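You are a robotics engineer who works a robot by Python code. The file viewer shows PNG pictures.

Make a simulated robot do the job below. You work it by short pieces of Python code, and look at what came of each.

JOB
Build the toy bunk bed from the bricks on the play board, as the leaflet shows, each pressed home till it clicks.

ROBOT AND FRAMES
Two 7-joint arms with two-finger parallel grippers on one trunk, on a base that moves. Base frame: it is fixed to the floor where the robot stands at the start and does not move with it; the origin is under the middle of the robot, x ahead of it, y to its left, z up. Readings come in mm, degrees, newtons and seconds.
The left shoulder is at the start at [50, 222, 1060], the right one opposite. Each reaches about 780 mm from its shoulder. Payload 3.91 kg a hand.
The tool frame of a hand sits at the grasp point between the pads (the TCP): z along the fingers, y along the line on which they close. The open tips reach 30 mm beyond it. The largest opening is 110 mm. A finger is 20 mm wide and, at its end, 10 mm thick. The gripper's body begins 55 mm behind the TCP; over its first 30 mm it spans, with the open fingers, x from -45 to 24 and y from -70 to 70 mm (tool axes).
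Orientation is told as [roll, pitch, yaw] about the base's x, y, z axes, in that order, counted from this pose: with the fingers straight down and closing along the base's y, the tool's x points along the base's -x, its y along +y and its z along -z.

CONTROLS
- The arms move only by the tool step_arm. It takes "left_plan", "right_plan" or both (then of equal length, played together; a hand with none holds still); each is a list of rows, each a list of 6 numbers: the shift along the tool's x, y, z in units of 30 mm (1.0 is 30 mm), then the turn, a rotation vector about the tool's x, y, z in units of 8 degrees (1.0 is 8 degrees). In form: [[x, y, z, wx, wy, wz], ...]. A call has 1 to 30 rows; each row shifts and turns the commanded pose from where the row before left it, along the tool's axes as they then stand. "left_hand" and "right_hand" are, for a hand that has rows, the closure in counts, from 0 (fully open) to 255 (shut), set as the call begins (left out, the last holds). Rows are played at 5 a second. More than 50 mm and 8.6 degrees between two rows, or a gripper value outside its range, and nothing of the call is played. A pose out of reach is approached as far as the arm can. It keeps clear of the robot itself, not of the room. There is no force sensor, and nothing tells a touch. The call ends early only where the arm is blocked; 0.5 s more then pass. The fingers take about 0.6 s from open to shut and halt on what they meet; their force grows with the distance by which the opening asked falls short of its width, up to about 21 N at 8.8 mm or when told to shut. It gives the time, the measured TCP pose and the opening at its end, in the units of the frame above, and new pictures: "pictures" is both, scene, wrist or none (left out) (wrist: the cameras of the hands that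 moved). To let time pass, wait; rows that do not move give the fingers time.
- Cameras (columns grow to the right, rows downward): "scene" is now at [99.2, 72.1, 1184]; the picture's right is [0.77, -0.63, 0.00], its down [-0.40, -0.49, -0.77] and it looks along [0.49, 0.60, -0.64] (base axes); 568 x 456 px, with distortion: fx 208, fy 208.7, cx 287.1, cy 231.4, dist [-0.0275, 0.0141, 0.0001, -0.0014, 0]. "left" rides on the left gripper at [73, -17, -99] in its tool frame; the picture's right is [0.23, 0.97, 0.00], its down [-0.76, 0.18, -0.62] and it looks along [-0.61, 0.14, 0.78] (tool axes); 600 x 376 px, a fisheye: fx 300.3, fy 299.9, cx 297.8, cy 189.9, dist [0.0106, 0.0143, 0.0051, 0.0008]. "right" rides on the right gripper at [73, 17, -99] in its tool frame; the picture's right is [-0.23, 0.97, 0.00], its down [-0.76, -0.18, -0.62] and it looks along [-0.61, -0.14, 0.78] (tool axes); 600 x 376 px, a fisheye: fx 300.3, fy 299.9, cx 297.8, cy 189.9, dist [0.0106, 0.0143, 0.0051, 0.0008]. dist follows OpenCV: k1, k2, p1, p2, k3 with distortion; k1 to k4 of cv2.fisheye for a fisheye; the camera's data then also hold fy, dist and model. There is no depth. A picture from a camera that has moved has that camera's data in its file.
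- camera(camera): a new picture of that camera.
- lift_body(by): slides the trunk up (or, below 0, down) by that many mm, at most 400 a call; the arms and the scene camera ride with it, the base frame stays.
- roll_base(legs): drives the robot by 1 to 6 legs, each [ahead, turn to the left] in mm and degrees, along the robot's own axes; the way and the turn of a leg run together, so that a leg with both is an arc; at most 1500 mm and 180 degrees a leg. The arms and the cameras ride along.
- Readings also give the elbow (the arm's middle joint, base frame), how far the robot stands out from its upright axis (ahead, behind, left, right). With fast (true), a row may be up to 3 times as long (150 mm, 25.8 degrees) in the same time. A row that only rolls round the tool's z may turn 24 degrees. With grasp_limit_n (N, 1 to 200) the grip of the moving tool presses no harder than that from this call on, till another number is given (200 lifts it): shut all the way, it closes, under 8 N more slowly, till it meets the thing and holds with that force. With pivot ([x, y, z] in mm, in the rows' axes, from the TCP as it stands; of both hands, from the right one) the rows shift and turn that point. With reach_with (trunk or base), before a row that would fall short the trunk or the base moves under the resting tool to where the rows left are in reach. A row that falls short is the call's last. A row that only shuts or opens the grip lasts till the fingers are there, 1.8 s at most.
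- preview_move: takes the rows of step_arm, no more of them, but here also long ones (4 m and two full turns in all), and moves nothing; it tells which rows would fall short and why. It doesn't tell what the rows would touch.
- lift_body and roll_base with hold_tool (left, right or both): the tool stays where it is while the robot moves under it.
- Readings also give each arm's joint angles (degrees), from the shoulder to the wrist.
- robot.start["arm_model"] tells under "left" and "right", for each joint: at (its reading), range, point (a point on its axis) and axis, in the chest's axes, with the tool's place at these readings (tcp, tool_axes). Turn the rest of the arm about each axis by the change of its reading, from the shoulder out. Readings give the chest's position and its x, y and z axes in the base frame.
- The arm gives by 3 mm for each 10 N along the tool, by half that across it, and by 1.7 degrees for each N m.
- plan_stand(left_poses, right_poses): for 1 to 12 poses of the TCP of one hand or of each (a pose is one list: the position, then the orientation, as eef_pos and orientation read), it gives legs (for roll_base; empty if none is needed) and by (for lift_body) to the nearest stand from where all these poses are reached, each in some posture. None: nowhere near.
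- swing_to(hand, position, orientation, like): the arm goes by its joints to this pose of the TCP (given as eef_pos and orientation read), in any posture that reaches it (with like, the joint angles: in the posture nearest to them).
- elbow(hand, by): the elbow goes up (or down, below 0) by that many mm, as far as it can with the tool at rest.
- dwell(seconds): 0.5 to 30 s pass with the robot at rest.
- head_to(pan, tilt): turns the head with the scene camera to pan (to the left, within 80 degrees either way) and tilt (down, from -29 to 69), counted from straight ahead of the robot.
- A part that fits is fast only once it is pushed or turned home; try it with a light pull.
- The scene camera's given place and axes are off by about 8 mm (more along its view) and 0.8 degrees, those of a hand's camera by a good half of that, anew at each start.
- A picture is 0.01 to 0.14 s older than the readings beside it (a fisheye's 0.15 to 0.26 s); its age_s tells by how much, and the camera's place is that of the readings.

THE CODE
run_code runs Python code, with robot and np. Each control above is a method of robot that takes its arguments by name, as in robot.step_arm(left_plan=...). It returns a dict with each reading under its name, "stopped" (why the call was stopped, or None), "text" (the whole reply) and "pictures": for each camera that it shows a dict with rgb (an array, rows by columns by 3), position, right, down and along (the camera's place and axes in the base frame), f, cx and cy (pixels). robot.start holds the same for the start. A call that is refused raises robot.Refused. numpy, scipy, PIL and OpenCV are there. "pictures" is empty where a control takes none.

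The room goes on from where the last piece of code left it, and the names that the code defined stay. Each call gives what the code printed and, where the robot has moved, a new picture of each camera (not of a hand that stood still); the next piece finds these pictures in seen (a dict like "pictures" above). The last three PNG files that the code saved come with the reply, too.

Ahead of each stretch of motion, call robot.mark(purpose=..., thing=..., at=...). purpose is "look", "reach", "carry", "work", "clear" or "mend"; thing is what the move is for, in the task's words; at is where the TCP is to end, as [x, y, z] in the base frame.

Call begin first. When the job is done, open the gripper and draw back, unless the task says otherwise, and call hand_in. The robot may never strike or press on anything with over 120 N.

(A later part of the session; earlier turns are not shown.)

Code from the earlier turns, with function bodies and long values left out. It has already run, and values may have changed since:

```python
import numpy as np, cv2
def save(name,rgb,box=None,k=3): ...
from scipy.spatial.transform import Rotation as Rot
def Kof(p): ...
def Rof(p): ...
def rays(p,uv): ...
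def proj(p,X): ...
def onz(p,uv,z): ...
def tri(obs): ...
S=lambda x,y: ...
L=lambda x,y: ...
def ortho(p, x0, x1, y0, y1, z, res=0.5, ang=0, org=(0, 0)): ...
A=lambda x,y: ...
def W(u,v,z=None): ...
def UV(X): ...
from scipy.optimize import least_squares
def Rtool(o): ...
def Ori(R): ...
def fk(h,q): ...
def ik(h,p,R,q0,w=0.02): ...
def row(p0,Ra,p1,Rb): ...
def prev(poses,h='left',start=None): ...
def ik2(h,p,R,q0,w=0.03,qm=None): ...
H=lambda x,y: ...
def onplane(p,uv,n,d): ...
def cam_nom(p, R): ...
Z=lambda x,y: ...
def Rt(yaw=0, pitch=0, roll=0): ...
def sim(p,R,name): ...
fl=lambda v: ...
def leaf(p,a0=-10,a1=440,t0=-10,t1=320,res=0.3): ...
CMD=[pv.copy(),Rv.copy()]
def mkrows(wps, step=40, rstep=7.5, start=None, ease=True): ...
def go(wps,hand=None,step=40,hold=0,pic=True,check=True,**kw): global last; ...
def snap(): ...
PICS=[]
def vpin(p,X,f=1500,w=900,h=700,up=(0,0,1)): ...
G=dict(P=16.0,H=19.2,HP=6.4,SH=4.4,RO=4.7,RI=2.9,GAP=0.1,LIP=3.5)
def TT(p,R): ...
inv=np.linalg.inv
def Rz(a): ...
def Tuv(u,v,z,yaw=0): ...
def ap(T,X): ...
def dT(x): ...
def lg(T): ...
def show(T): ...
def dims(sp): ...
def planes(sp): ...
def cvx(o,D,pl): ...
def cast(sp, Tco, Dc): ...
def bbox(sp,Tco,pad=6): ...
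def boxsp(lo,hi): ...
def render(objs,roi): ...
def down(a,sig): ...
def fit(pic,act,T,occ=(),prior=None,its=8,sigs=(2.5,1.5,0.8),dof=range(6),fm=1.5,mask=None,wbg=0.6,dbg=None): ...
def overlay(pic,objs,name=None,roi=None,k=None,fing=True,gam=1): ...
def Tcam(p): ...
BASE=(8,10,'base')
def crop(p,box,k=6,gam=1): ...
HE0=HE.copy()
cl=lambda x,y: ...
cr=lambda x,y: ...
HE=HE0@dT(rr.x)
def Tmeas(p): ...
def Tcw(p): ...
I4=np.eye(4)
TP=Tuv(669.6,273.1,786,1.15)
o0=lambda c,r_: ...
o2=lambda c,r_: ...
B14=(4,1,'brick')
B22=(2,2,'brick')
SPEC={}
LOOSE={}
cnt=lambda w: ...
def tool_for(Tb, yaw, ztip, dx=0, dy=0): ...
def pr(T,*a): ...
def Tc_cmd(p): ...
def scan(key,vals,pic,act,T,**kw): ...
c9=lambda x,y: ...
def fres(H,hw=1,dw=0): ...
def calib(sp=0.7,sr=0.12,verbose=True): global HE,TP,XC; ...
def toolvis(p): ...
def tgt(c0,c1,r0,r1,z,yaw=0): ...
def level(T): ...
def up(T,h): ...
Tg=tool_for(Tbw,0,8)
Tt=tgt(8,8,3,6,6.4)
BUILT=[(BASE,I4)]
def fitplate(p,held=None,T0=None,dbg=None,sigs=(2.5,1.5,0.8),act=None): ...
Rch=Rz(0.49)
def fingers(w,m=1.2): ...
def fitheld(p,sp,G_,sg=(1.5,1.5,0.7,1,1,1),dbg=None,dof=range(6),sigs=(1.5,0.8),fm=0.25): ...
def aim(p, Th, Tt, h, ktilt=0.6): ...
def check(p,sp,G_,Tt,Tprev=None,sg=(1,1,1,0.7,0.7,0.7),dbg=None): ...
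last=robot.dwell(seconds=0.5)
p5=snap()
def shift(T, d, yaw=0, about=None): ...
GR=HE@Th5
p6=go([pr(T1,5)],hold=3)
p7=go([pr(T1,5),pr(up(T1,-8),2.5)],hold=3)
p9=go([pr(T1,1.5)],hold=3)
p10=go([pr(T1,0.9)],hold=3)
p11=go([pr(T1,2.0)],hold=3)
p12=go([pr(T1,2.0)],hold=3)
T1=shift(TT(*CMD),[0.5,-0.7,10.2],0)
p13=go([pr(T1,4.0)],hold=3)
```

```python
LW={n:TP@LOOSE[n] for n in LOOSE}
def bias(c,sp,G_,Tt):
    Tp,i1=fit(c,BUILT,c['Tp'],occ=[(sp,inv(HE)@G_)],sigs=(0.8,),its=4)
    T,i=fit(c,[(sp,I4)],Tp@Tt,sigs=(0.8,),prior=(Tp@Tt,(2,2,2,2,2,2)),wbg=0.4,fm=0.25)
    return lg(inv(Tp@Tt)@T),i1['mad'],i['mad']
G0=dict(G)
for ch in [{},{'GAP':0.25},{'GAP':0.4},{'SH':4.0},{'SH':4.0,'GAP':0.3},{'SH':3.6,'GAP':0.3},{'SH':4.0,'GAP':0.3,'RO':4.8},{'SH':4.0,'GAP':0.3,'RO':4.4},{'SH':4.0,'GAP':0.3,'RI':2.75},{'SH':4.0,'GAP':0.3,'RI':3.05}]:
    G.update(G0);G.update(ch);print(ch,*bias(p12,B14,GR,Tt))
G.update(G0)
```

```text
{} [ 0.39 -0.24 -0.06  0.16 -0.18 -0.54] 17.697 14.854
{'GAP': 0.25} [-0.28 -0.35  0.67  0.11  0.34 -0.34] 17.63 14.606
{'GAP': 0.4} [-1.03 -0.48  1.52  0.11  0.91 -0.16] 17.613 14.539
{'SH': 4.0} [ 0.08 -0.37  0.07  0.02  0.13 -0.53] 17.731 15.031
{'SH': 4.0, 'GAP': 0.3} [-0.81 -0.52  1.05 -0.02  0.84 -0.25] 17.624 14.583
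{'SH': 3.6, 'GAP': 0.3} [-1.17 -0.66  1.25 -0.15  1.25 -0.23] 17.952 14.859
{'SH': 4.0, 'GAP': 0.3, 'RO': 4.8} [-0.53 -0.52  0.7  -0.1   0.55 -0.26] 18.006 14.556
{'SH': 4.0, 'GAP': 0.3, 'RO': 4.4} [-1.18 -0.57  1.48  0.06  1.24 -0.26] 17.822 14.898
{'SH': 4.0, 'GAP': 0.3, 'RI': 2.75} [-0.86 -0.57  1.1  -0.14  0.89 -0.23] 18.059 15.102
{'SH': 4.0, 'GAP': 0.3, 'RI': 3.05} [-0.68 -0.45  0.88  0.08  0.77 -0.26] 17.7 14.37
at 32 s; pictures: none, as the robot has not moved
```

```python
def release(w,dz=0):
    if dz: go([pr(up(TT(*CMD),dz),3)],pic=False,check=False)
    go([],hand=cnt(w),hold=1,pic=False)
Th=tool_for(LW['wL'],0,44)
robot.mark(purpose='clear',thing='white 1x4 brick',at=fl(up(TT(*CMD),28)[:3,3]))
release(36,-2.6)
BUILT=[(BASE,I4),(B14,Tt)];DONE=['wR']
robot.mark(purpose='reach',thing='second white 1x4 brick',at=fl(tool_for(LW['wL'],0,8)[:3,3]))
p=go([pr(up(TT(*CMD),30),15),pr(Th,35)],hold=3)
Ti=inv(Tc_cmd(p))
overlay(p,[(sp,Ti@TP@L_) for sp,L_ in BUILT]+[(SPEC[n],Ti@LW[n]) for n in LW if n not in DONE],'a.png',(0,0,600,300),2)
for c in PICS:
    a,b,_=fk('left',c['q'])
    if 'Tp' in c: print('fk-cmd',UV(Rch@a+[97,165,1129.2]-c['cmd'][0]),UV(np.degrees(Rot.from_matrix(Rch@b@c['cmd'][1].T).as_rotvec())),'meas-cmd',UV(c['meas'][0]-c['cmd'][0]),'vis-cmd',UV(toolvis(c)[:3,3]-c['cmd'][0]))
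```

```text
t 32.6 stop None cmd [684.64 215.07 829.81] err [-0.65 -0.05  1.19] rot [ 0.08 -0.12  0.14] w 14.7 q [45.2, 58.9, -52.2, 100.7, 68.4, -91.8, 61.7] chest 1129.4
t 33.2 stop None cmd [684.64 215.07 829.81] err [-0.79 -0.1   1.29] rot [ 0.08 -0.12  0.04] w 35.6 q [45.2, 58.9, -52.2, 100.7, 68.4, -91.8, 61.7] chest 1129.4
t 35.5 stop None cmd [573.3  378.85 860.87] err [-0.64 -0.61  0.93] rot [ 0.1  -0.1  -0.09] w 35.6 q [31.3, 107.5, -59.1, 127.1, 86.1, -60.1, 51.9] chest 1129.3
fk-cmd [-0.6  -0.72 -0.5 ] [0.02 0.   0.17] meas-cmd [ 0.28 -0.73 -0.5 ] vis-cmd [ 0.46 -0.65 -0.23]
fk-cmd [-1.45 -0.06 -0.93] [ 0.02  0.09 -0.19] meas-cmd [ 0.11 -0.59 -1.61] vis-cmd [ 0.22 -0.03 -0.41]
fk-cmd [ 0.58  1.49 -0.18] [-0.18  0.11 -0.26] meas-cmd [1.81 1.31 0.63] vis-cmd [1.73 1.8  3.42]
fk-cmd [ 0.58  1.49 -0.18] [-0.18  0.11 -0.26] meas-cmd [1.81 1.31 0.63] vis-cmd [1.74 1.79 3.49]
fk-cmd [0.23 0.31 0.8 ] [-0.03  0.01 -0.13] meas-cmd [-0.98 -1.18  0.44] vis-cmd [1.94 0.21 3.14]
fk-cmd [-0.22  0.5   0.83] [-0.2   0.    0.13] meas-cmd [ 0.87 -0.87  0.87] vis-cmd [ 1.39 -1.61  2.19]
fk-cmd [-0.22  0.5   0.83] [-0.2   0.    0.13] meas-cmd [ 0.87 -0.87  0.87] vis-cmd [ 1.39 -1.61  2.19]
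fk-cmd [-0.54  0.14  1.01] [-0.23 -0.02  0.03] meas-cmd [ 0.92 -0.78  0.87] vis-cmd [ 1.18 -0.72  2.15]
fk-cmd [-1.25  0.12  0.61] [-0.18 -0.06 -0.07] meas-cmd [-0.12 -0.22  0.87] vis-cmd [ 0.31 -0.14  1.07]
fk-cmd [-0.03 -0.62  6.08] [ 0.21  0.01 -0.11] meas-cmd [ 0.53 -0.08  7.09] vis-cmd [ 0.8  -1.19  7.69]
fk-cmd [ 1.06 -1.42  6.48] [-0.11 -0.18 -0.12] meas-cmd [ 1.3  -1.34  7.09] vis-cmd [ 1.57 -2.38  7.7 ]
fk-cmd [ 0.04 -0.93  2.47] [ 0.02 -0.06 -0.03] meas-cmd [ 0.19 -1.57  2.29] vis-cmd [ 1.65 -2.34  3.15]
fk-cmd [-0.82 -0.78 -0.3 ] [ 0.15 -0.02 -0.16] meas-cmd [-0.4  -0.95  0.59] vis-cmd [ 1.61 -1.9   0.81]
fk-cmd [ 0.19 -0.71  3.6 ] [ 0.21 -0.08 -0.43] meas-cmd [ 1.15 -1.4   4.79] vis-cmd [ 1.41 -1.63  5.19]
fk-cmd [ 0.47 -1.06  7.63] [ 0.03 -0.19 -0.47] meas-cmd [-0.23 -0.92  8.09] vis-cmd [ 1.05 -1.18  8.73]
fk-cmd [-1.1  -0.61  1.41] [-0.06 -0.12  0.1 ] meas-cmd [-1.01 -0.55  1.19] vis-cmd [ 0.54 -0.46 -1.46]
at 36 s; pictures: scene, left, a.png
```

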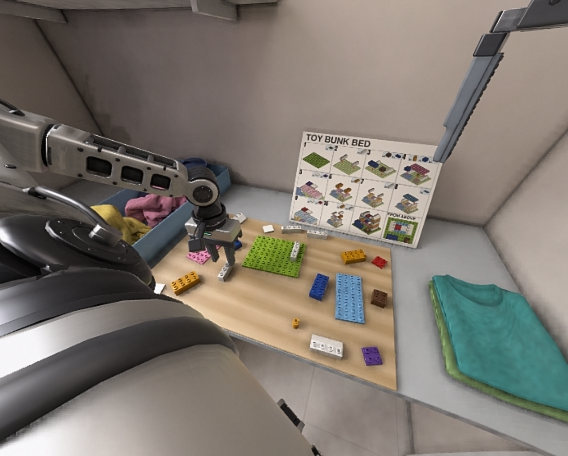

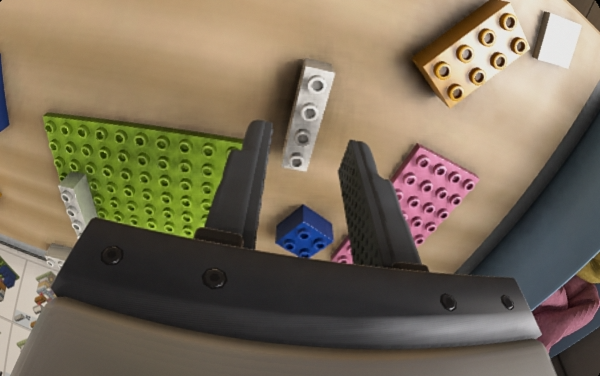

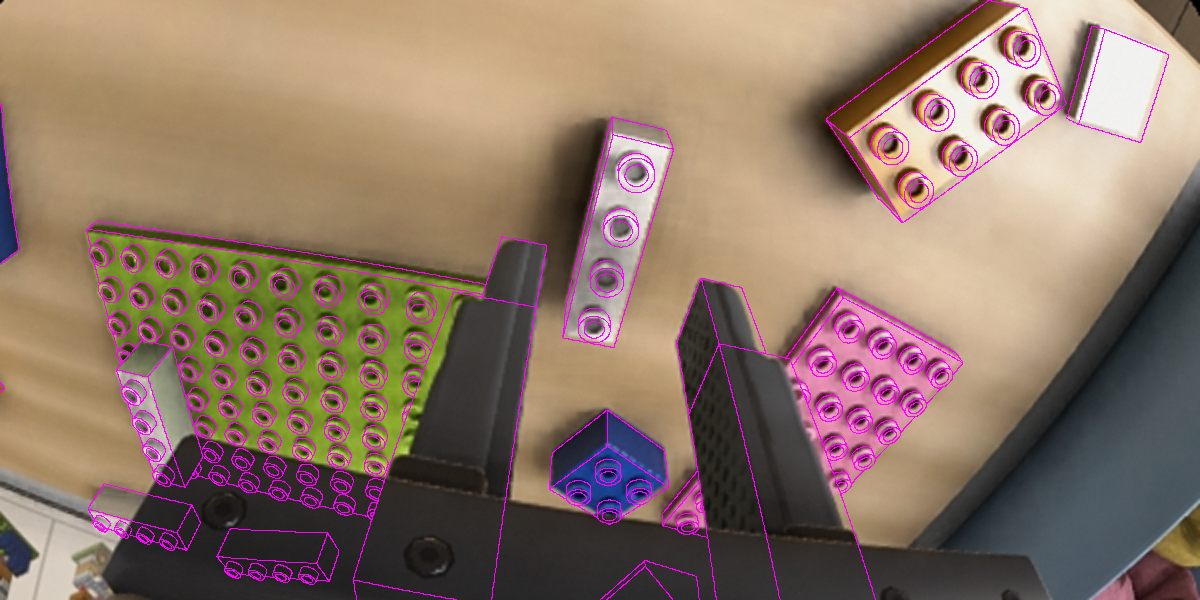

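```python
ZB=TP[2,3]
def survey(p,names,plate=True,z=None,occ=()):
    global TP
    Tc=Tc_cmd(p);Ti=inv(Tc);res={};zs=[]
    if plate:
        T,i=fit(p,BUILT,Ti@TP,sigs=(2.5,1.5,0.8),its=6,prior=(Ti@TP,[5,5,3,0.25,0.25,3]));p['Tp']=T
        X=Tc@T;print(' plate',show(X),i['sd'],i['rms']);zs.append((X[2,3],max(i['sd'][2],0.15)));res['plate']=X
    for n in names:
        T0=Ti@LW[n];T,i=fit(p,[(SPEC[n],I4)],T0,dof=(0,1,2) if n=='rnd' else (0,1,2,5),sigs=(2.5,1.5,0.8),prior=(T0,[4,4,2,1,1,4]),occ=occ)
        X=Tc@T;print(' ',n,show(X)[[0,1,2,5]],i['sd'][[0,1,2,5]],i['rms'],'was',show(LW[n])[[0,1,5]]);zs.append((X[2,3],max(i['sd'][2]*2,0.3)));res[n]=X
    zs=np.array(zs);zb=(zs[:,0]/zs[:,1]**2).sum()/(1/zs[:,1]**2).sum() if z is None else z
    for n in names:
        X=res[n].copy();c=Tc[:3,3];X[:3,3]=c+(X[:3,3]-c)*(zb-c[2])/(X[2,3]-c[2])
        T,i=fit(p,[(SPEC[n],I4)],Ti@X,dof=(0,1) if n=='rnd' else (0,1,5),sigs=(0.8,),occ=occ);res[n]=Tc@T
        LW[n]=res[n].copy();LW[n][2,3]=ZB
    if plate: TP=level(res['plate']);TP[2,3]=ZB
    print(' board z',round(zb,2),'->',names[0],show(res[names[0]]))
    return res
def grasp(n,Tbw,yaw,ztip,thing,dx=0,dy=0,wexp=None):
    global GR,Tg
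    Tg=tool_for(Tbw,yaw,ztip,dx,dy);GR=inv(Tg)@Tbw
    robot.mark(purpose='reach',thing=thing,at=fl(Tg[:3,3]))
    go([pr(up(Tg,7),20),pr(Tg,7)],pic=False)
    pg=go([],hand=255,hold=2)
    return pg
res=survey(p,['wL','b22','oF','tB','pink'])
pg=grasp('wL',res['wL'],0,8,'second white 1x4 brick')
Thg=fitheld(pg,B14,GR,dbg='a.png')
```

```text
plate [668.73 270.17 785.85  -0.25  -0.29   2.08] [0.08 0.06 0.08 0.04 0.05 0.03] 6.7
  wL [573.18 378.58 784.63   1.41] [0.08 0.04 0.19 0.07] 8.6 was [573.3  378.85   1.19]
  b22 [669.31 402.97 783.91 -27.92] [0.19 0.18 0.25 0.16] 4.2 was [668.01 402.49 -29.12]
  oF [504.8  459.78 784.26 -32.18] [0.04 0.06 0.1  0.04] 9.17 was [505.38 460.11 -32.71]
  tB [469.34 522.81 784.16  13.2 ] [0.04 0.28 0.29 0.12] 2.0 was [470.12 522.77  13.1 ]
  pink [643.04 477.81 785.01  -9.46] [0.07 0.12 0.14 0.04] 8.19 was [643.38 478.22  -9.79]
 board z 785.25 -> wL [572.96 378.5  785.25  -0.     0.     1.42]
t 36.4 stop None cmd [572.96 378.5  823.25] err [-0.62  0.68  0.85] rot [ 0.1   0.   -0.32] w 35.6 q [28.2, 102.9, -62.1, 124.3, 80.1, -56.4, 54.4] chest 1129.3
t 37.2 stop None cmd [572.96 378.5  823.25] err [-0.75  0.63  0.75] rot [ 0.1   0.   -0.32] w 14.5 q [28.2, 102.9, -62.1, 124.3, 80.1, -56.4, 54.5] chest 1129.2
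 held vs expected [-0.16 -0.24 -0.14 -0.46 -0.37 -0.5 ] sd [0.2  0.13 0.23 0.33 0.24 0.11] rms 10.36
at 37 s; pictures: scene, left, a.png
```

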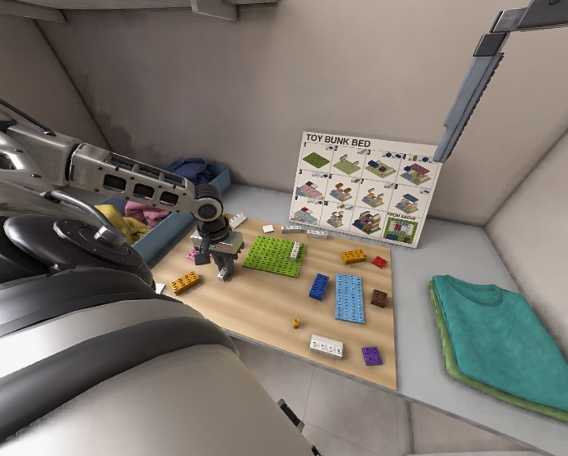

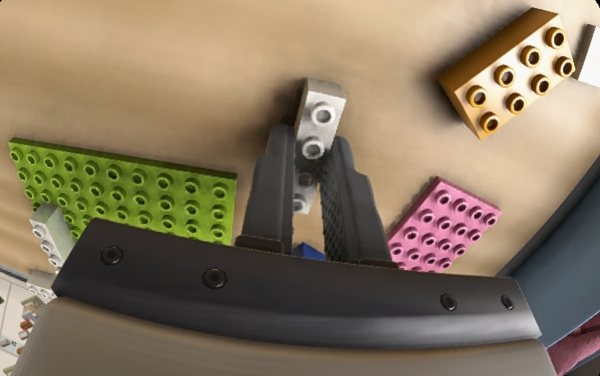

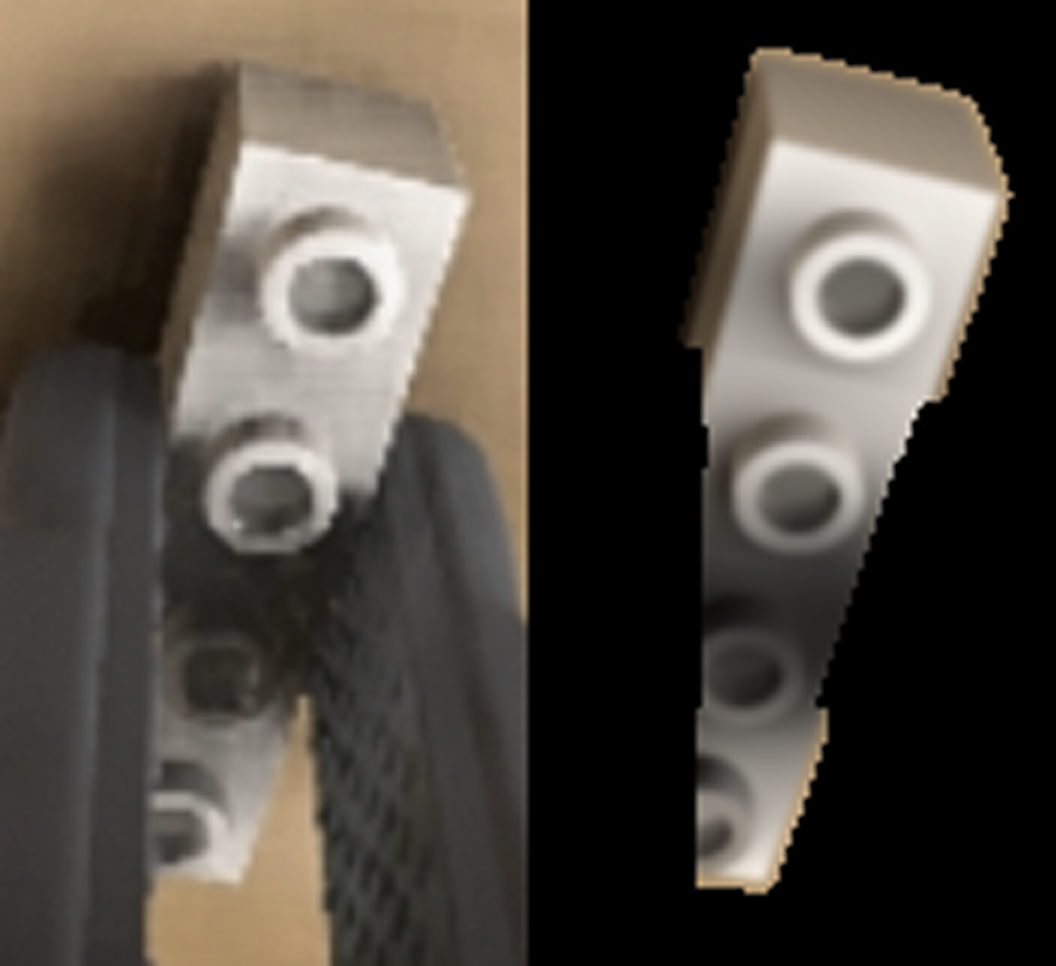

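```python
ZB=785.6;TP[2,3]=ZB
for n in LW: LW[n][2,3]=ZB
BIAS={B14:np.array([0.35,-0.25,-0.1,0.1,-0.2,-0.5])}
def check(p,sp,G_,Tt,sg=(1,1,0.7,0.7,0.7,0.7),dbg=None,T0=None,bias=None):
    Tp=fitplate(p,(sp,inv(HE)@G_),T0=T0)
    Th=fitheld(p,sp,G_,sg=sg,dbg=dbg);p['Thraw']=Th
    b=BIAS.get(sp,np.zeros(6)) if bias is None else bias
    Th=Th@inv(dT(b));e=lg(inv(Tp@Tt)@Th);print(' PART vs SEAT',e);p['Th']=Th;p['e']=e
    return Th
def carry(Tt,thing,lift,h=7.5,via=None,over=12):
    Tpl=TP@Tt@inv(GR);T0=TT(*CMD)
    robot.mark(purpose='carry',thing=thing,at=fl(Tpl[:3,3]))
    zt=max(T0[2,3]+lift,Tpl[2,3]+h+over)
    A_=T0.copy();A_[2,3]=T0[2,3]+lift;B_=up(Tpl,h+over)
    w=[pr(A_,16)]+([pr(v,35) for v in via] if via else [])+[pr(B_,32),pr(up(Tpl,h),7)]
    return go(w,hold=3)
Tt=tgt(1,1,3,6,6.4)
p=carry(Tt,'second white 1x4 brick',26)
Th=check(p,B14,GR,Tt)
```

```text
t 39.5 stop None cmd [682.68 326.71 837.5 ] err [-0.2  -0.03 -0.6 ] rot [0.09 0.3  0.12] w 14.5 q [35.8, 78.1, -47.7, 102.5, 78.1, -81.5, 49.1] chest 1129.2
 plate fit sd [0.01 0.01 0.03 0.03 0.03 0.01] rms 8.08 | tool vis-cmd [ 1.72 -0.36 -0.72] [0.42 0.54 0.28]
 held vs expected [-0.17 -0.17 -0.15 -0.33 -0.36 -0.5 ] sd [0.18 0.1  0.22 0.26 0.22 0.11] rms 10.74
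 PART vs SEAT [ 0.84 -0.05  6.73  0.01  0.36  0.28]
at 40 s; pictures: scene, left
```

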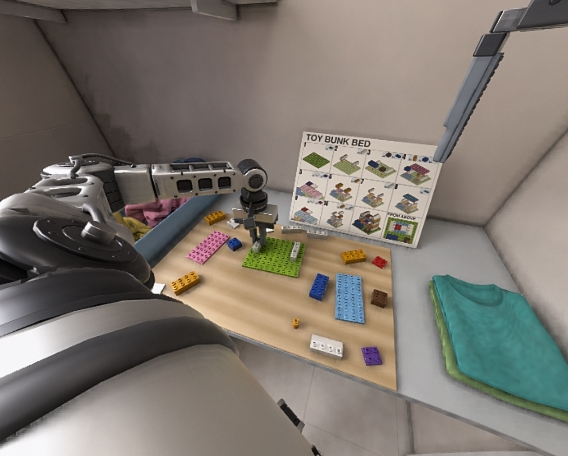

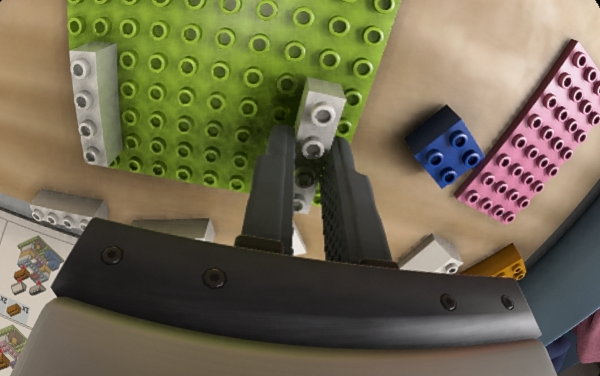

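```python
def enter(p,Th,Tt,sp,h=2.8,h1=5.4,**kw):
    T1=aim(p,Th,Tt,h1,0.5)
    q=go([pr(T1,5),pr(up(T1,h-h1),1.0)],hold=3)
    return q,check(q,sp,GR,Tt,T0=inv(Tc_cmd(q))@Tc_cmd(p)@p['Tp'],**kw)
GR=HE@p['Thraw']
p,Th=enter(p,Th,Tt,B14)
```

```text
t 41.0 stop None cmd [681.73 326.73 833.56] err [1.1  0.68 1.84] rot [ 0.21 -0.11 -0.2 ] w 14.5 q [35.4, 78.2, -47.9, 102.9, 77.5, -80.7, 49.0] chest 1129.2
 plate fit sd [0.01 0.01 0.03 0.03 0.03 0.01] rms 7.21 | tool vis-cmd [ 2.15 -0.27  0.54] [0.52 0.24 0.05]
 held vs expected [ 0.07 -0.02  0.05 -0.01 -0.21 -0.09] sd [0.18 0.11 0.22 0.27 0.22 0.11] rms 9.69
 PART vs SEAT [ 0.72  0.11  4.1   0.08 -0.32 -0.33]
at 41 s; pictures: scene
```

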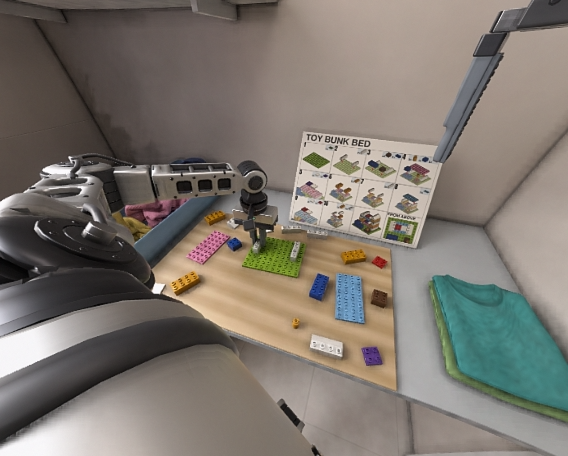

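```python
def nudge(p,Tt,sp,gain=1.7,dz=0.7,dz2=-1.2,gy=1.0,extra=(0,0),**kw):
    e=p['e'];Tg_=Tc_cmd(p)@p['Tp']@Tt
    d=TP[:3,:3].T@Tg_[:3,:3]@np.r_[-gain*e[:2]+extra,0];d[2]=dz
    T1=shift(TT(*CMD),d,-gy*e[5],about=Tg_[:3,3])
    w=[pr(T1,1.0)]
    q=go(w+([pr(T1),pr(up(T1,dz2),0.7)] if dz2 else []),hold=3)
    return q,check(q,sp,GR,Tt,T0=p['Tp'],**kw)
p,Th=nudge(p,Tt,B14)
```

```text
t 42.7 stop None cmd [680.51 326.51 833.06] err [1.16 0.12 1.44] rot [ 0.21 -0.01  0.07] w 14.5 q [35.4, 78.1, -47.9, 103.0, 77.4, -80.8, 49.7] chest 1129.3
 plate fit sd [0.01 0.01 0.02 0.03 0.03 0.01] rms 7.31 | tool vis-cmd [ 2.68 -1.03  0.93] [0.44 0.23 0.24]
 held vs expected [ 0.17 -0.02 -0.1  -0.07 -0.23 -0.1 ] sd [0.18 0.11 0.23 0.28 0.23 0.12] rms 9.95
 PART vs SEAT [ 0.1  -0.91  3.84 -0.05 -0.35  0.18]
at 43 s; pictures: scene
```

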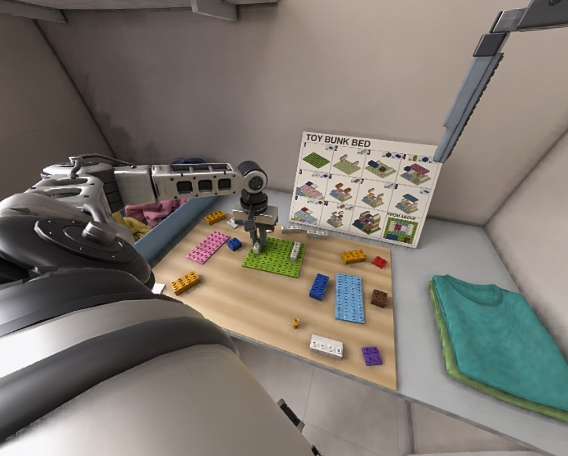

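```python
for c in PICS[-3:]:
    out=[]
    for n in ['b22','pink']:
        T0=c['Tp']@inv(TP)@LW[n]
        T,i=fit(c,[(SPEC[n],I4)],T0,dof=(0,1,5),sigs=(2.5,1.5,0.8));out.append(lg(inv(c['Tp'])@T)[[0,1,5]])
    a,b,_=fk('left',c['q'])
    print(*out,'fk-cmd',UV(Rch@a+[97,165,1129.2]-c['cmd'][0]),'vis-cmd',UV(toolvis(c)[:3,3]-c['cmd'][0]))
```

```text
[  3.83 132.62 -30.18] [-17.92 209.14 -11.66] fk-cmd [-0.91  0.76  0.05] vis-cmd [ 1.72 -0.36 -0.72]
[  3.82 132.62 -30.15] [-17.91 209.11 -11.66] fk-cmd [-0.51  0.27  1.36] vis-cmd [ 2.15 -0.27  0.54]
[  3.86 132.65 -30.11] [-17.88 209.11 -11.62] fk-cmd [ 0.27 -0.26  1.67] vis-cmd [ 2.68 -1.03  0.93]
at 43 s; pictures: none, as the robot has not moved
```

```python
p,Th=nudge(p,Tt,B14,gain=1.5,dz=1.0,dz2=0,gy=0,extra=(-0.1,0))
```

```text
t 43.8 stop None cmd [680.21 327.86 834.06] err [ 0.39 -1.15  0.84] rot [ 0.21 -0.11 -0.03] w 14.5 q [35.1, 78.6, -47.9, 103.2, 77.6, -80.4, 49.5] chest 1129.2
 plate fit sd [0.01 0.01 0.02 0.03 0.03 0.01] rms 7.15 | tool vis-cmd [ 2.92 -1.37 -0.26] [ 0.51  0.24 -0.02]
 held vs expected [ 0.06 -0.02  0.04 -0.02 -0.14 -0.12] sd [0.18 0.11 0.23 0.28 0.23 0.12] rms 9.63
 PART vs SEAT [-0.03  0.16  3.79  0.07 -0.26 -0.09]
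at 44 s; pictures: scene
```

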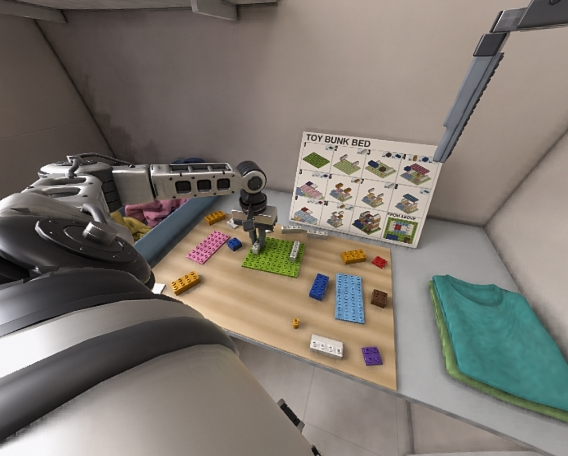

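```python
def press(p,Tt,sp,thing,over=8.5,lat=(0,0),**kw):
    T0=TT(*CMD);h=p['e'][2]
    robot.mark(purpose='work',thing='press '+thing+' home',at=fl(up(T0,-h)[:3,3]))
    q=go([pr(up(T0,-2.4),1.2),pr(shift(T0,[lat[0],lat[1],-h-over]),2.6)],hold=3)
    return q,check(q,sp,GR,Tt,T0=p['Tp']@TT([0,0,h],np.eye(3)),**kw)
p,Th=press(p,Tt,B14,'white 1x4 brick',over=8.0,lat=(0.7,-0.6))
```

```text
t 45.7 stop None cmd [680.94 327.29 822.27] err [0.59 0.86 8.73] rot [ 0.31 -0.1   0.08] w 14.5 q [34.8, 77.9, -48.0, 102.4, 77.1, -80.1, 49.4] chest 1128.2
 plate fit sd [0.01 0.01 0.02 0.03 0.03 0.01] rms 7.75 | tool vis-cmd [ 2.41 -0.85  7.31] [0.6  0.27 0.07]
 held vs expected [ 0.12  0.01 -0.11 -0.19 -0.04 -0.15] sd [0.2  0.13 0.24 0.32 0.25 0.11] rms 10.62
 PART vs SEAT [ 0.21  0.19 -0.58 -0.01 -0.13 -0.03]
at 46 s; pictures: scene, left
```

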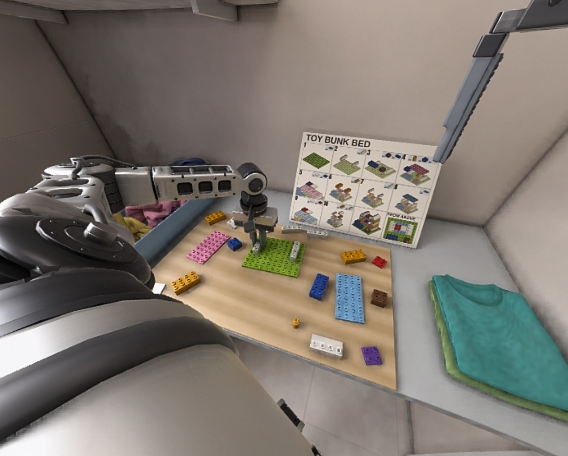

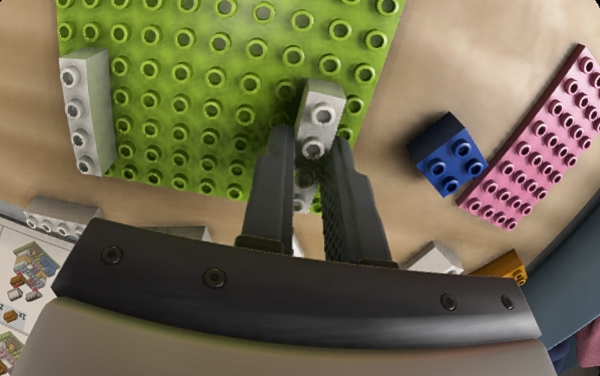

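```python
def pull(p,Tt,sp,thing,dz,lat=(0,0),**kw):
    T1=shift(TT(*CMD),[lat[0],lat[1],dz])
    robot.mark(purpose='work',thing='light pull on '+thing,at=fl(T1[:3,3]))
    q=go([pr(T1,4.0)],hold=3)
    Th=check(q,sp,GR,Tt,T0=p['Tp'],**kw);q['lift']=lg(inv(TP)@Tc_cmd(q)@q['Tp']);print(' plate lifted',q['lift'])
    return q,Th
p,Th=pull(p,Tt,B14,'white 1x4 brick',9.8,lat=(0.4,-0.3))
def seatcheck(p,k,occ=(),dof=(0,1,2),dbg=None):
    sp,L_=BUILT[k];others=[(a,p['Tp']@b) for j,(a,b) in enumerate(BUILT) if j!=k]
    T,i=fit(p,[(sp,I4)],p['Tp']@L_,occ=others+list(occ),dof=dof,sigs=(1.5,0.8),dbg=dbg);print(' built',k,sp,lg(inv(p['Tp']@L_)@T),i['sd'],i['rms'])
seatcheck(p,1)
```

```text
t 47.0 stop None cmd [681.35 327.   832.07] err [-0.2  -1.   -0.67] rot [ 0.31 -0.1  -0.02] w 14.5 q [35.0, 78.0, -47.9, 102.9, 77.1, -80.5, 49.7] chest 1128.4
 plate fit sd [0.01 0.01 0.02 0.03 0.03 0.01] rms 7.8 | tool vis-cmd [ 2.   -0.53 -2.49] [0.58 0.26 0.08]
 held vs expected [ 0.11  0.03 -0.11 -0.17 -0.   -0.09] sd [0.2  0.13 0.24 0.32 0.25 0.11] rms 10.73
 PART vs SEAT [ 0.21  0.23 -0.58 -0.01 -0.11  0.03]
 plate lifted [-1.87  0.18  3.   -0.59 -0.23 -0.08]
 built 1 (4, 1, 'brick') [ 0.41 -0.69 -0.48  0.   -0.    0.  ] [0.06 0.08 0.09 0.   0.   0.  ] 4.96
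at 47 s; pictures: scene
```

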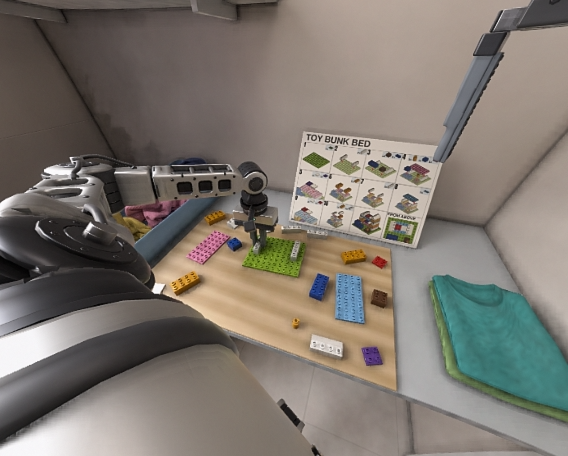

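```python
EP=[[pg_ for pg_ in (PICS[2],p5,p6,p7,p9,p10,p12)],[c for c in PICS[-8:-1] if 'Tp' in c]]
def calib2():
    global HE
    def f(x):
        H=HE0@dT(x[:6]);o=[fres(H,x[6],x[7])/0.6,x[:3]/5,x[3:6]/0.45,[(x[6]-1)/0.03,x[7]/0.5]]
        for k,ep in enumerate(EP):
            Tq=Tuv(x[9+3*k],x[10+3*k],x[8],x[11+3*k])
            for c in ep:
                Tt_=Tq@inv(c['Tp'])@inv(H);Tm=TT(*c['meas'])
                o+=[(Tt_[:3,3]-Tm[:3,3])/1.0,lg(inv(Tm)@Tt_)[3:]/0.15]
        return np.concatenate(o)
    rr=least_squares(f,np.r_[lg(inv(HE0)@HE),1,0,786,[669,271,1]*len(EP)],loss='soft_l1',f_scale=2)
    x=rr.x;H=HE0@dT(x[:6]);print(x,H[:3,3],lg(inv(HE)@H),'\nsd',np.sqrt(np.diag(inv(rr.jac.T@rr.jac))),'\n',fres(H,x[6],x[7]));HE=H;return x
x=calib2();ZB=x[8];TP=Tuv(x[12],x[13],ZB,x[14])
for n in LW: LW[n][2,3]=ZB
def leave(n,Tt,thing,w,dz,nxt,nthing,yaw,ztip,rise=28,hov=44,w2=None,via=None,dx=0):
    robot.mark(purpose='clear',thing=thing,at=fl(up(TT(*CMD),rise)[:3,3]))
    release(w,dz);BUILT.append((SPEC[n],Tt));DONE.append(n)
    return reach(nxt,nthing,yaw,ztip,rise,hov,w2,via,dx)
def reach(nxt,nthing,yaw,ztip,rise=28,hov=44,w2=None,via=None,dx=0):
    Th=tool_for(LW[nxt],yaw,hov,dx)
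    robot.mark(purpose='reach',thing=nthing,at=fl(tool_for(LW[nxt],yaw,ztip,dx)[:3,3]))
    wp=[pr(up(TT(*CMD),rise),15)]+([pr(v,38) for v in via] if via else [])+[pr(up(Th,8),38),pr(Th,8)]
    p=go(wp,hold=3,hand=None if w2 is None else cnt(w2))
    Ti=inv(Tc_cmd(p));overlay(p,[(sp,Ti@TP@L_) for sp,L_ in BUILT]+[(SPEC[n],Ti@LW[n]) for n in LW if n not in DONE],'a.png',(0,0,600,300),2)
    return p
p=leave('wL',Tt,'white 1x4 brick',44,-1.7,'brown','brown 2x2 brick',0,8,rise=30)
res=survey(p,['brown','lb','red','oR','purple'][:4],plate=False)
```

```text
[ -4.04  -1.24   4.53   0.02  -0.     0.     0.96   0.73 786.58 667.61 270.77   1.11 667.09 270.71   2.16] [ 70.29 -20.53 -94.7 ] [-0.71  0.69 -0.29  0.27  0.28 -0.02] 
sd [0.27 0.21 0.79 0.04 0.1  0.11 0.01 0.25 0.76 0.59 0.43 0.16 0.61 0.46 0.15] 
 [ 0.43 -0.33 -0.07  0.72 -0.08  0.11  0.15 -0.37  0.22 -0.14  0.26 -0.75 -0.34  0.97  0.32 -0.55  0.84]
t 47.6 stop None cmd [681.35 327.   830.37] err [ 1.29 -2.29  0.73] rot [ 0.31 -0.1  -0.02] w 14.5 q [34.9, 77.9, -47.9, 102.8, 77.0, -80.4, 49.7] chest 1128.4
t 48.3 stop None cmd [681.35 327.   830.37] err [-0.38 -0.69  1.33] rot [ 0.31 -0.1  -0.02] w 43.7 q [34.9, 78.2, -47.9, 103.0, 77.2, -80.3, 49.7] chest 1128.5
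t 51.6 stop None cmd [598.95 -19.06 860.58] err [-0.52  2.33 -0.78] rot [-0.11 -0.09  0.17] w 43.7 q [59.9, 22.4, -64.8, 93.5, 62.3, -102.8, 80.3] chest 1128.9
  brown [598.93 -19.87 785.12  -7.39] [0.08 0.03 0.16 0.09] 3.22 was [598.95 -19.06  -7.07]
  lb [588.45  49.97 786.25   5.28] [0.02 0.03 0.05 0.02] 9.65 was [588.88  51.52   5.19]
  red [719.77 -28.67 787.21 -29.96] [1.21 0.75 1.32 0.89] 8.28 was [722.94 -24.37 -28.42]
  oR [717.46  46.9  787.09 -63.62] [0.42 1.5  1.24 0.73] 2.74 was [717.7  48.6 -62.3]
 board z 785.76 -> brown [598.62 -19.92 785.76   0.     0.    -7.39]
at 52 s; pictures: scene, left, a.png
```

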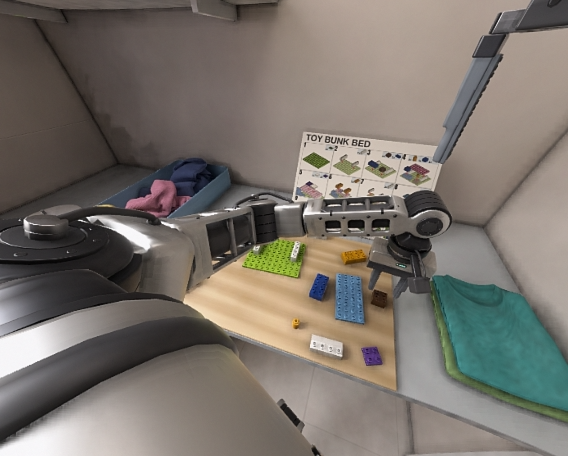

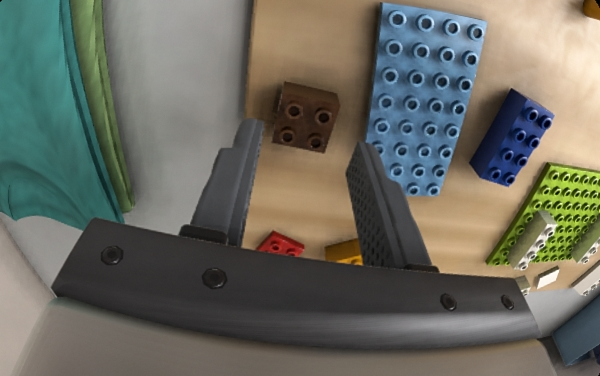

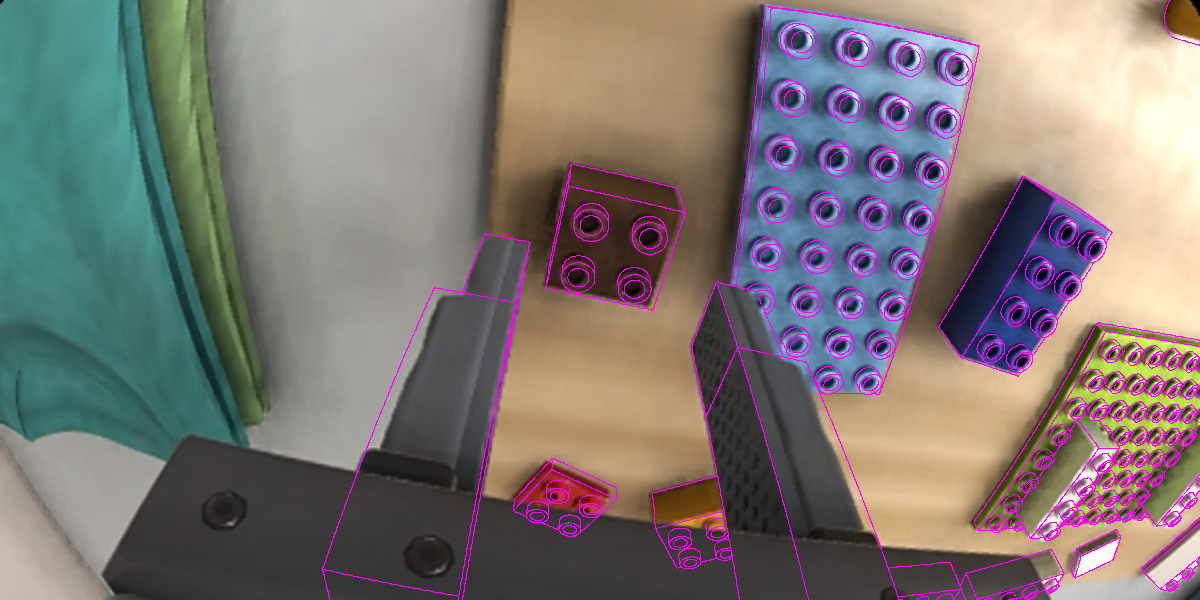

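```python
pg=grasp('brown',res['brown'],0,8,'brown 2x2 brick')
Thg=fitheld(pg,B22,GR,dbg='a.png')
assert 28<last['left_width']<34
Tt=tgt(7,8,0,1,6.4)
p=carry(Tt,'brown 2x2 brick',34,h=10,over=14)
Th=check(p,B22,GR,Tt,dbg='b.png')
overlay(p,[(sp,p['Tp']@L_) for sp,L_ in BUILT]+[(B22,p['Thraw'])],'c.png',(220,50,600,270),4)
```

```text
t 52.6 stop None cmd [598.62 -19.92 823.76] err [ 0.13  2.25 -1.16] rot [-0.03 -0.2  -0.01] w 43.7 q [57.6, 22.4, -68.1, 90.7, 60.0, -97.5, 78.5] chest 1128.7
t 53.4 stop None cmd [598.62 -19.92 823.76] err [ 0.54  1.5  -0.16] rot [ 0.07 -0.21 -0.01] w 30.9 q [57.6, 22.2, -68.1, 90.6, 60.0, -97.6, 78.6] chest 1128.7
 held vs expected [ 0.55 -0.12  0.59 -0.57 -0.48 -0.14] sd [0.08 0.08 0.11 0.18 0.11 0.1 ] rms 2.34
t 56.7 stop None cmd [620.94 220.94 840.98] err [1.98 0.73 1.22] rot [ 0.01 -0.2  -0.26] w 30.9 q [43.1, 67.3, -55.3, 116.6, 70.8, -88.8, 71.7] chest 1130.7
 plate fit sd [0.03 0.03 0.05 0.04 0.04 0.02] rms 7.56 | tool vis-cmd [ 2.15  1.66 -0.37] [-0.06 -0.15 -0.28]
 held vs expected [ 0.42 -0.18  0.67 -0.63 -0.37 -0.06] sd [0.13 0.09 0.17 0.21 0.16 0.12] rms 2.42
 PART vs SEAT [ 2.72  1.36 10.31 -0.69 -0.52 -0.34]
at 57 s; pictures: scene, left, a.png, b.png, c.png
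```

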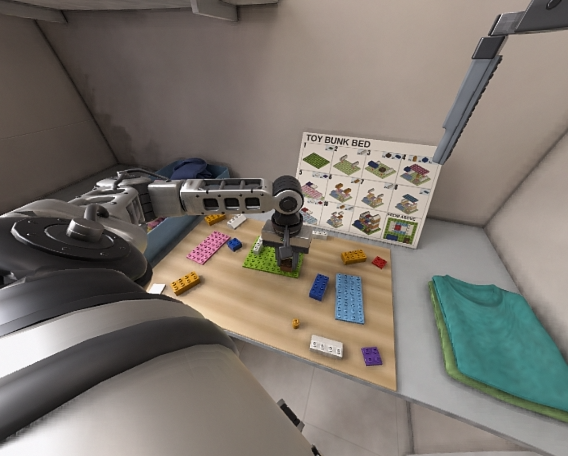

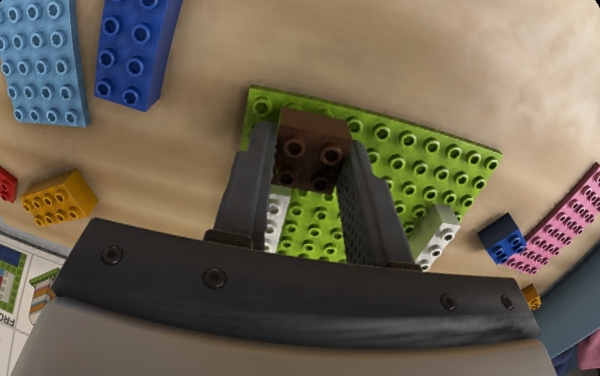

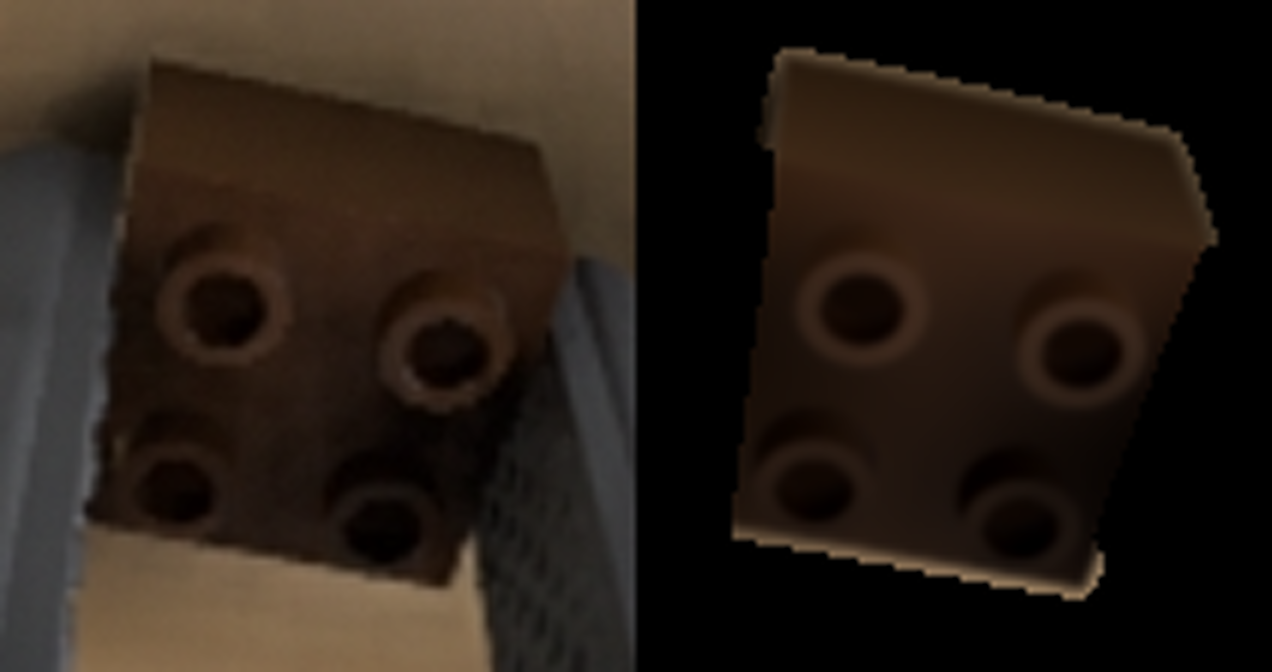

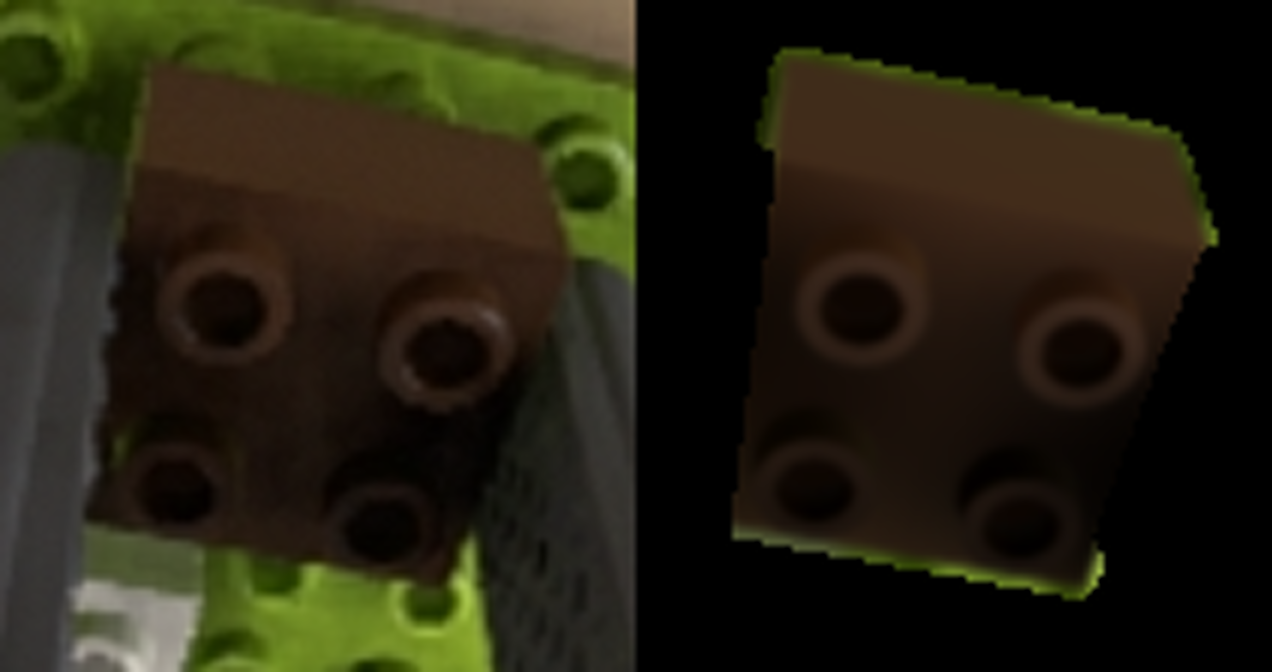

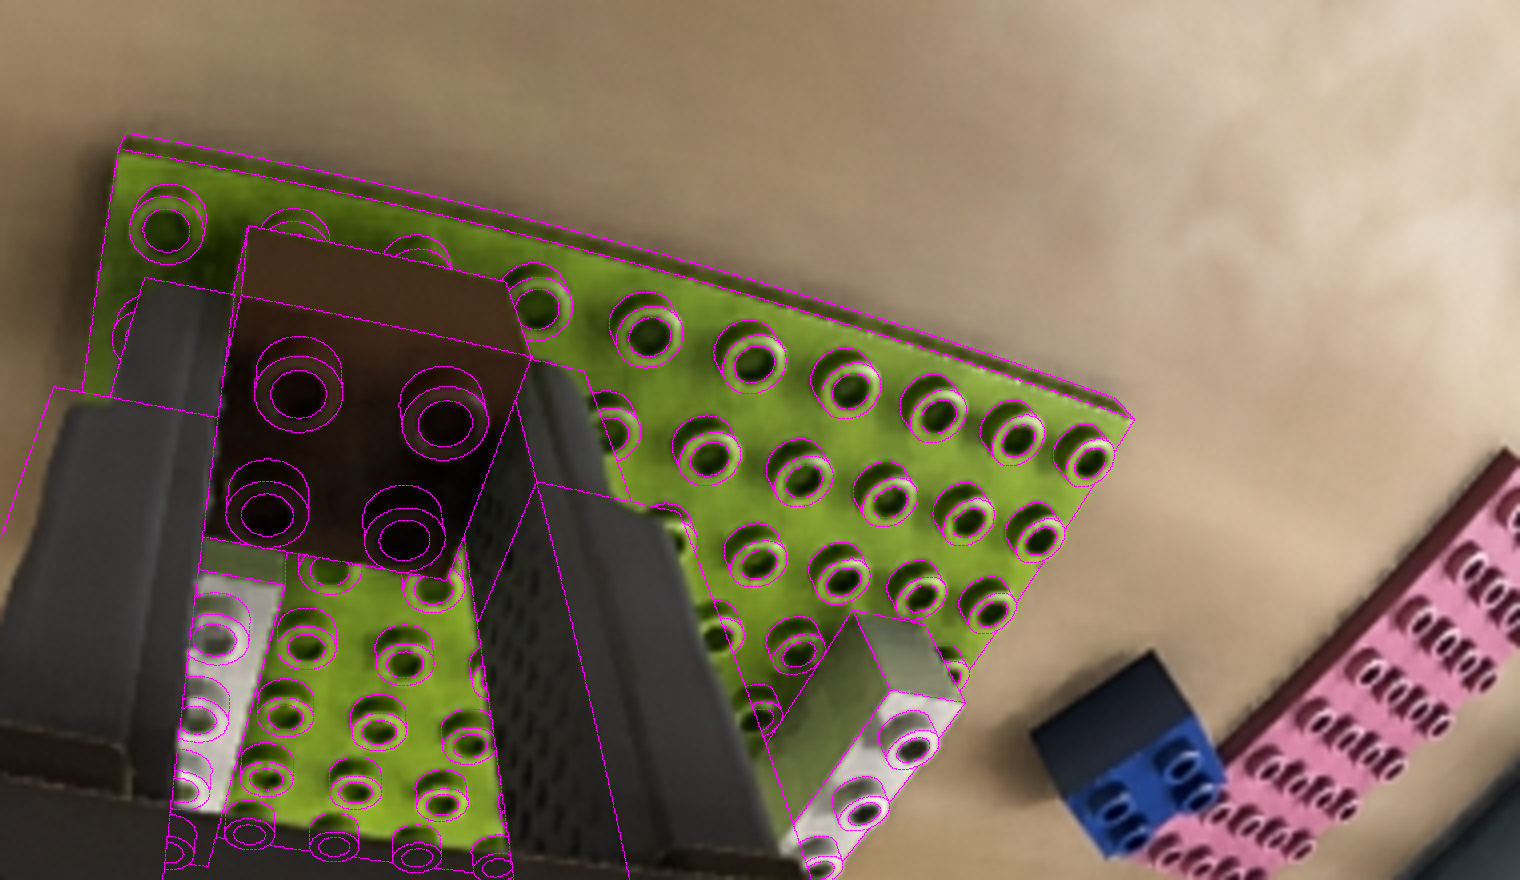

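```python
SG=(1,1,0.4,0.2,0.2,0.5)
def check(p,sp,G_,Tt,sg=None,dbg=None,T0=None,bias=None):
    Tp=fitplate(p,(sp,inv(HE)@G_),T0=T0)
    Th=fitheld(p,sp,G_,sg=sg or SG,dbg=dbg);p['Thraw']=Th
    b=BIAS.get(sp,np.zeros(6)) if bias is None else bias
    Th=Th@inv(dT(b));e=lg(inv(Tp@Tt)@Th);print(' PART vs SEAT',e);p['Th']=Th;p['e']=e
    return Th
def lower(p,Tt,sp,h,ktilt=0,off=(0,0),frac=0.45,**kw):
    # correct sideways in the upper part of the way, then straight down
    h0=p['e'][2];h1=max(h0-(h0-h)*frac,min(h0,5.2));Ts=Tt@dT([off[0],off[1],0,0,0,0])
    T1=aim(p,p['Th'],Ts,h1,ktilt)
    q=go([pr(T1,2.2),pr(up(T1,h-h1),1.5)],hold=3)
    check(q,sp,GR,Tt,T0=inv(Tc_cmd(q))@Tc_cmd(p)@p['Tp'],**kw);return q
Th=check(p,B22,GR,Tt,T0=p['Tp'])
p=lower(p,Tt,B22,5.2)
```

```text
plate fit sd [0.03 0.03 0.05 0.04 0.04 0.02] rms 7.57 | tool vis-cmd [ 2.15  1.66 -0.37] [-0.06 -0.15 -0.28]
 held vs expected [ 0.41  0.01  0.59 -0.21 -0.19  0.13] sd [0.11 0.07 0.15 0.15 0.13 0.1 ] rms 2.42
 PART vs SEAT [ 2.71  1.55 10.22 -0.27 -0.34 -0.15]
t 58.2 stop None cmd [618.29 219.27 835.97] err [ 1.74 -0.1   1.13] rot [ 0.01 -0.2  -0.41] w 30.9 q [42.6, 67.0, -55.6, 117.1, 70.2, -88.4, 72.4] chest 1130.7
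 plate fit sd [0.04 0.04 0.05 0.03 0.04 0.02] rms 8.46 | tool vis-cmd [1.1  1.48 0.94] [-0.06 -0.21 -0.43]
 held vs expected [ 0.55 -0.03  0.44 -0.28 -0.27 -0.06] sd [0.12 0.07 0.16 0.14 0.13 0.11] rms 2.76
 PART vs SEAT [-0.87 -0.2   6.37 -0.35 -0.47 -0.34]
at 58 s; pictures: scene, left
```

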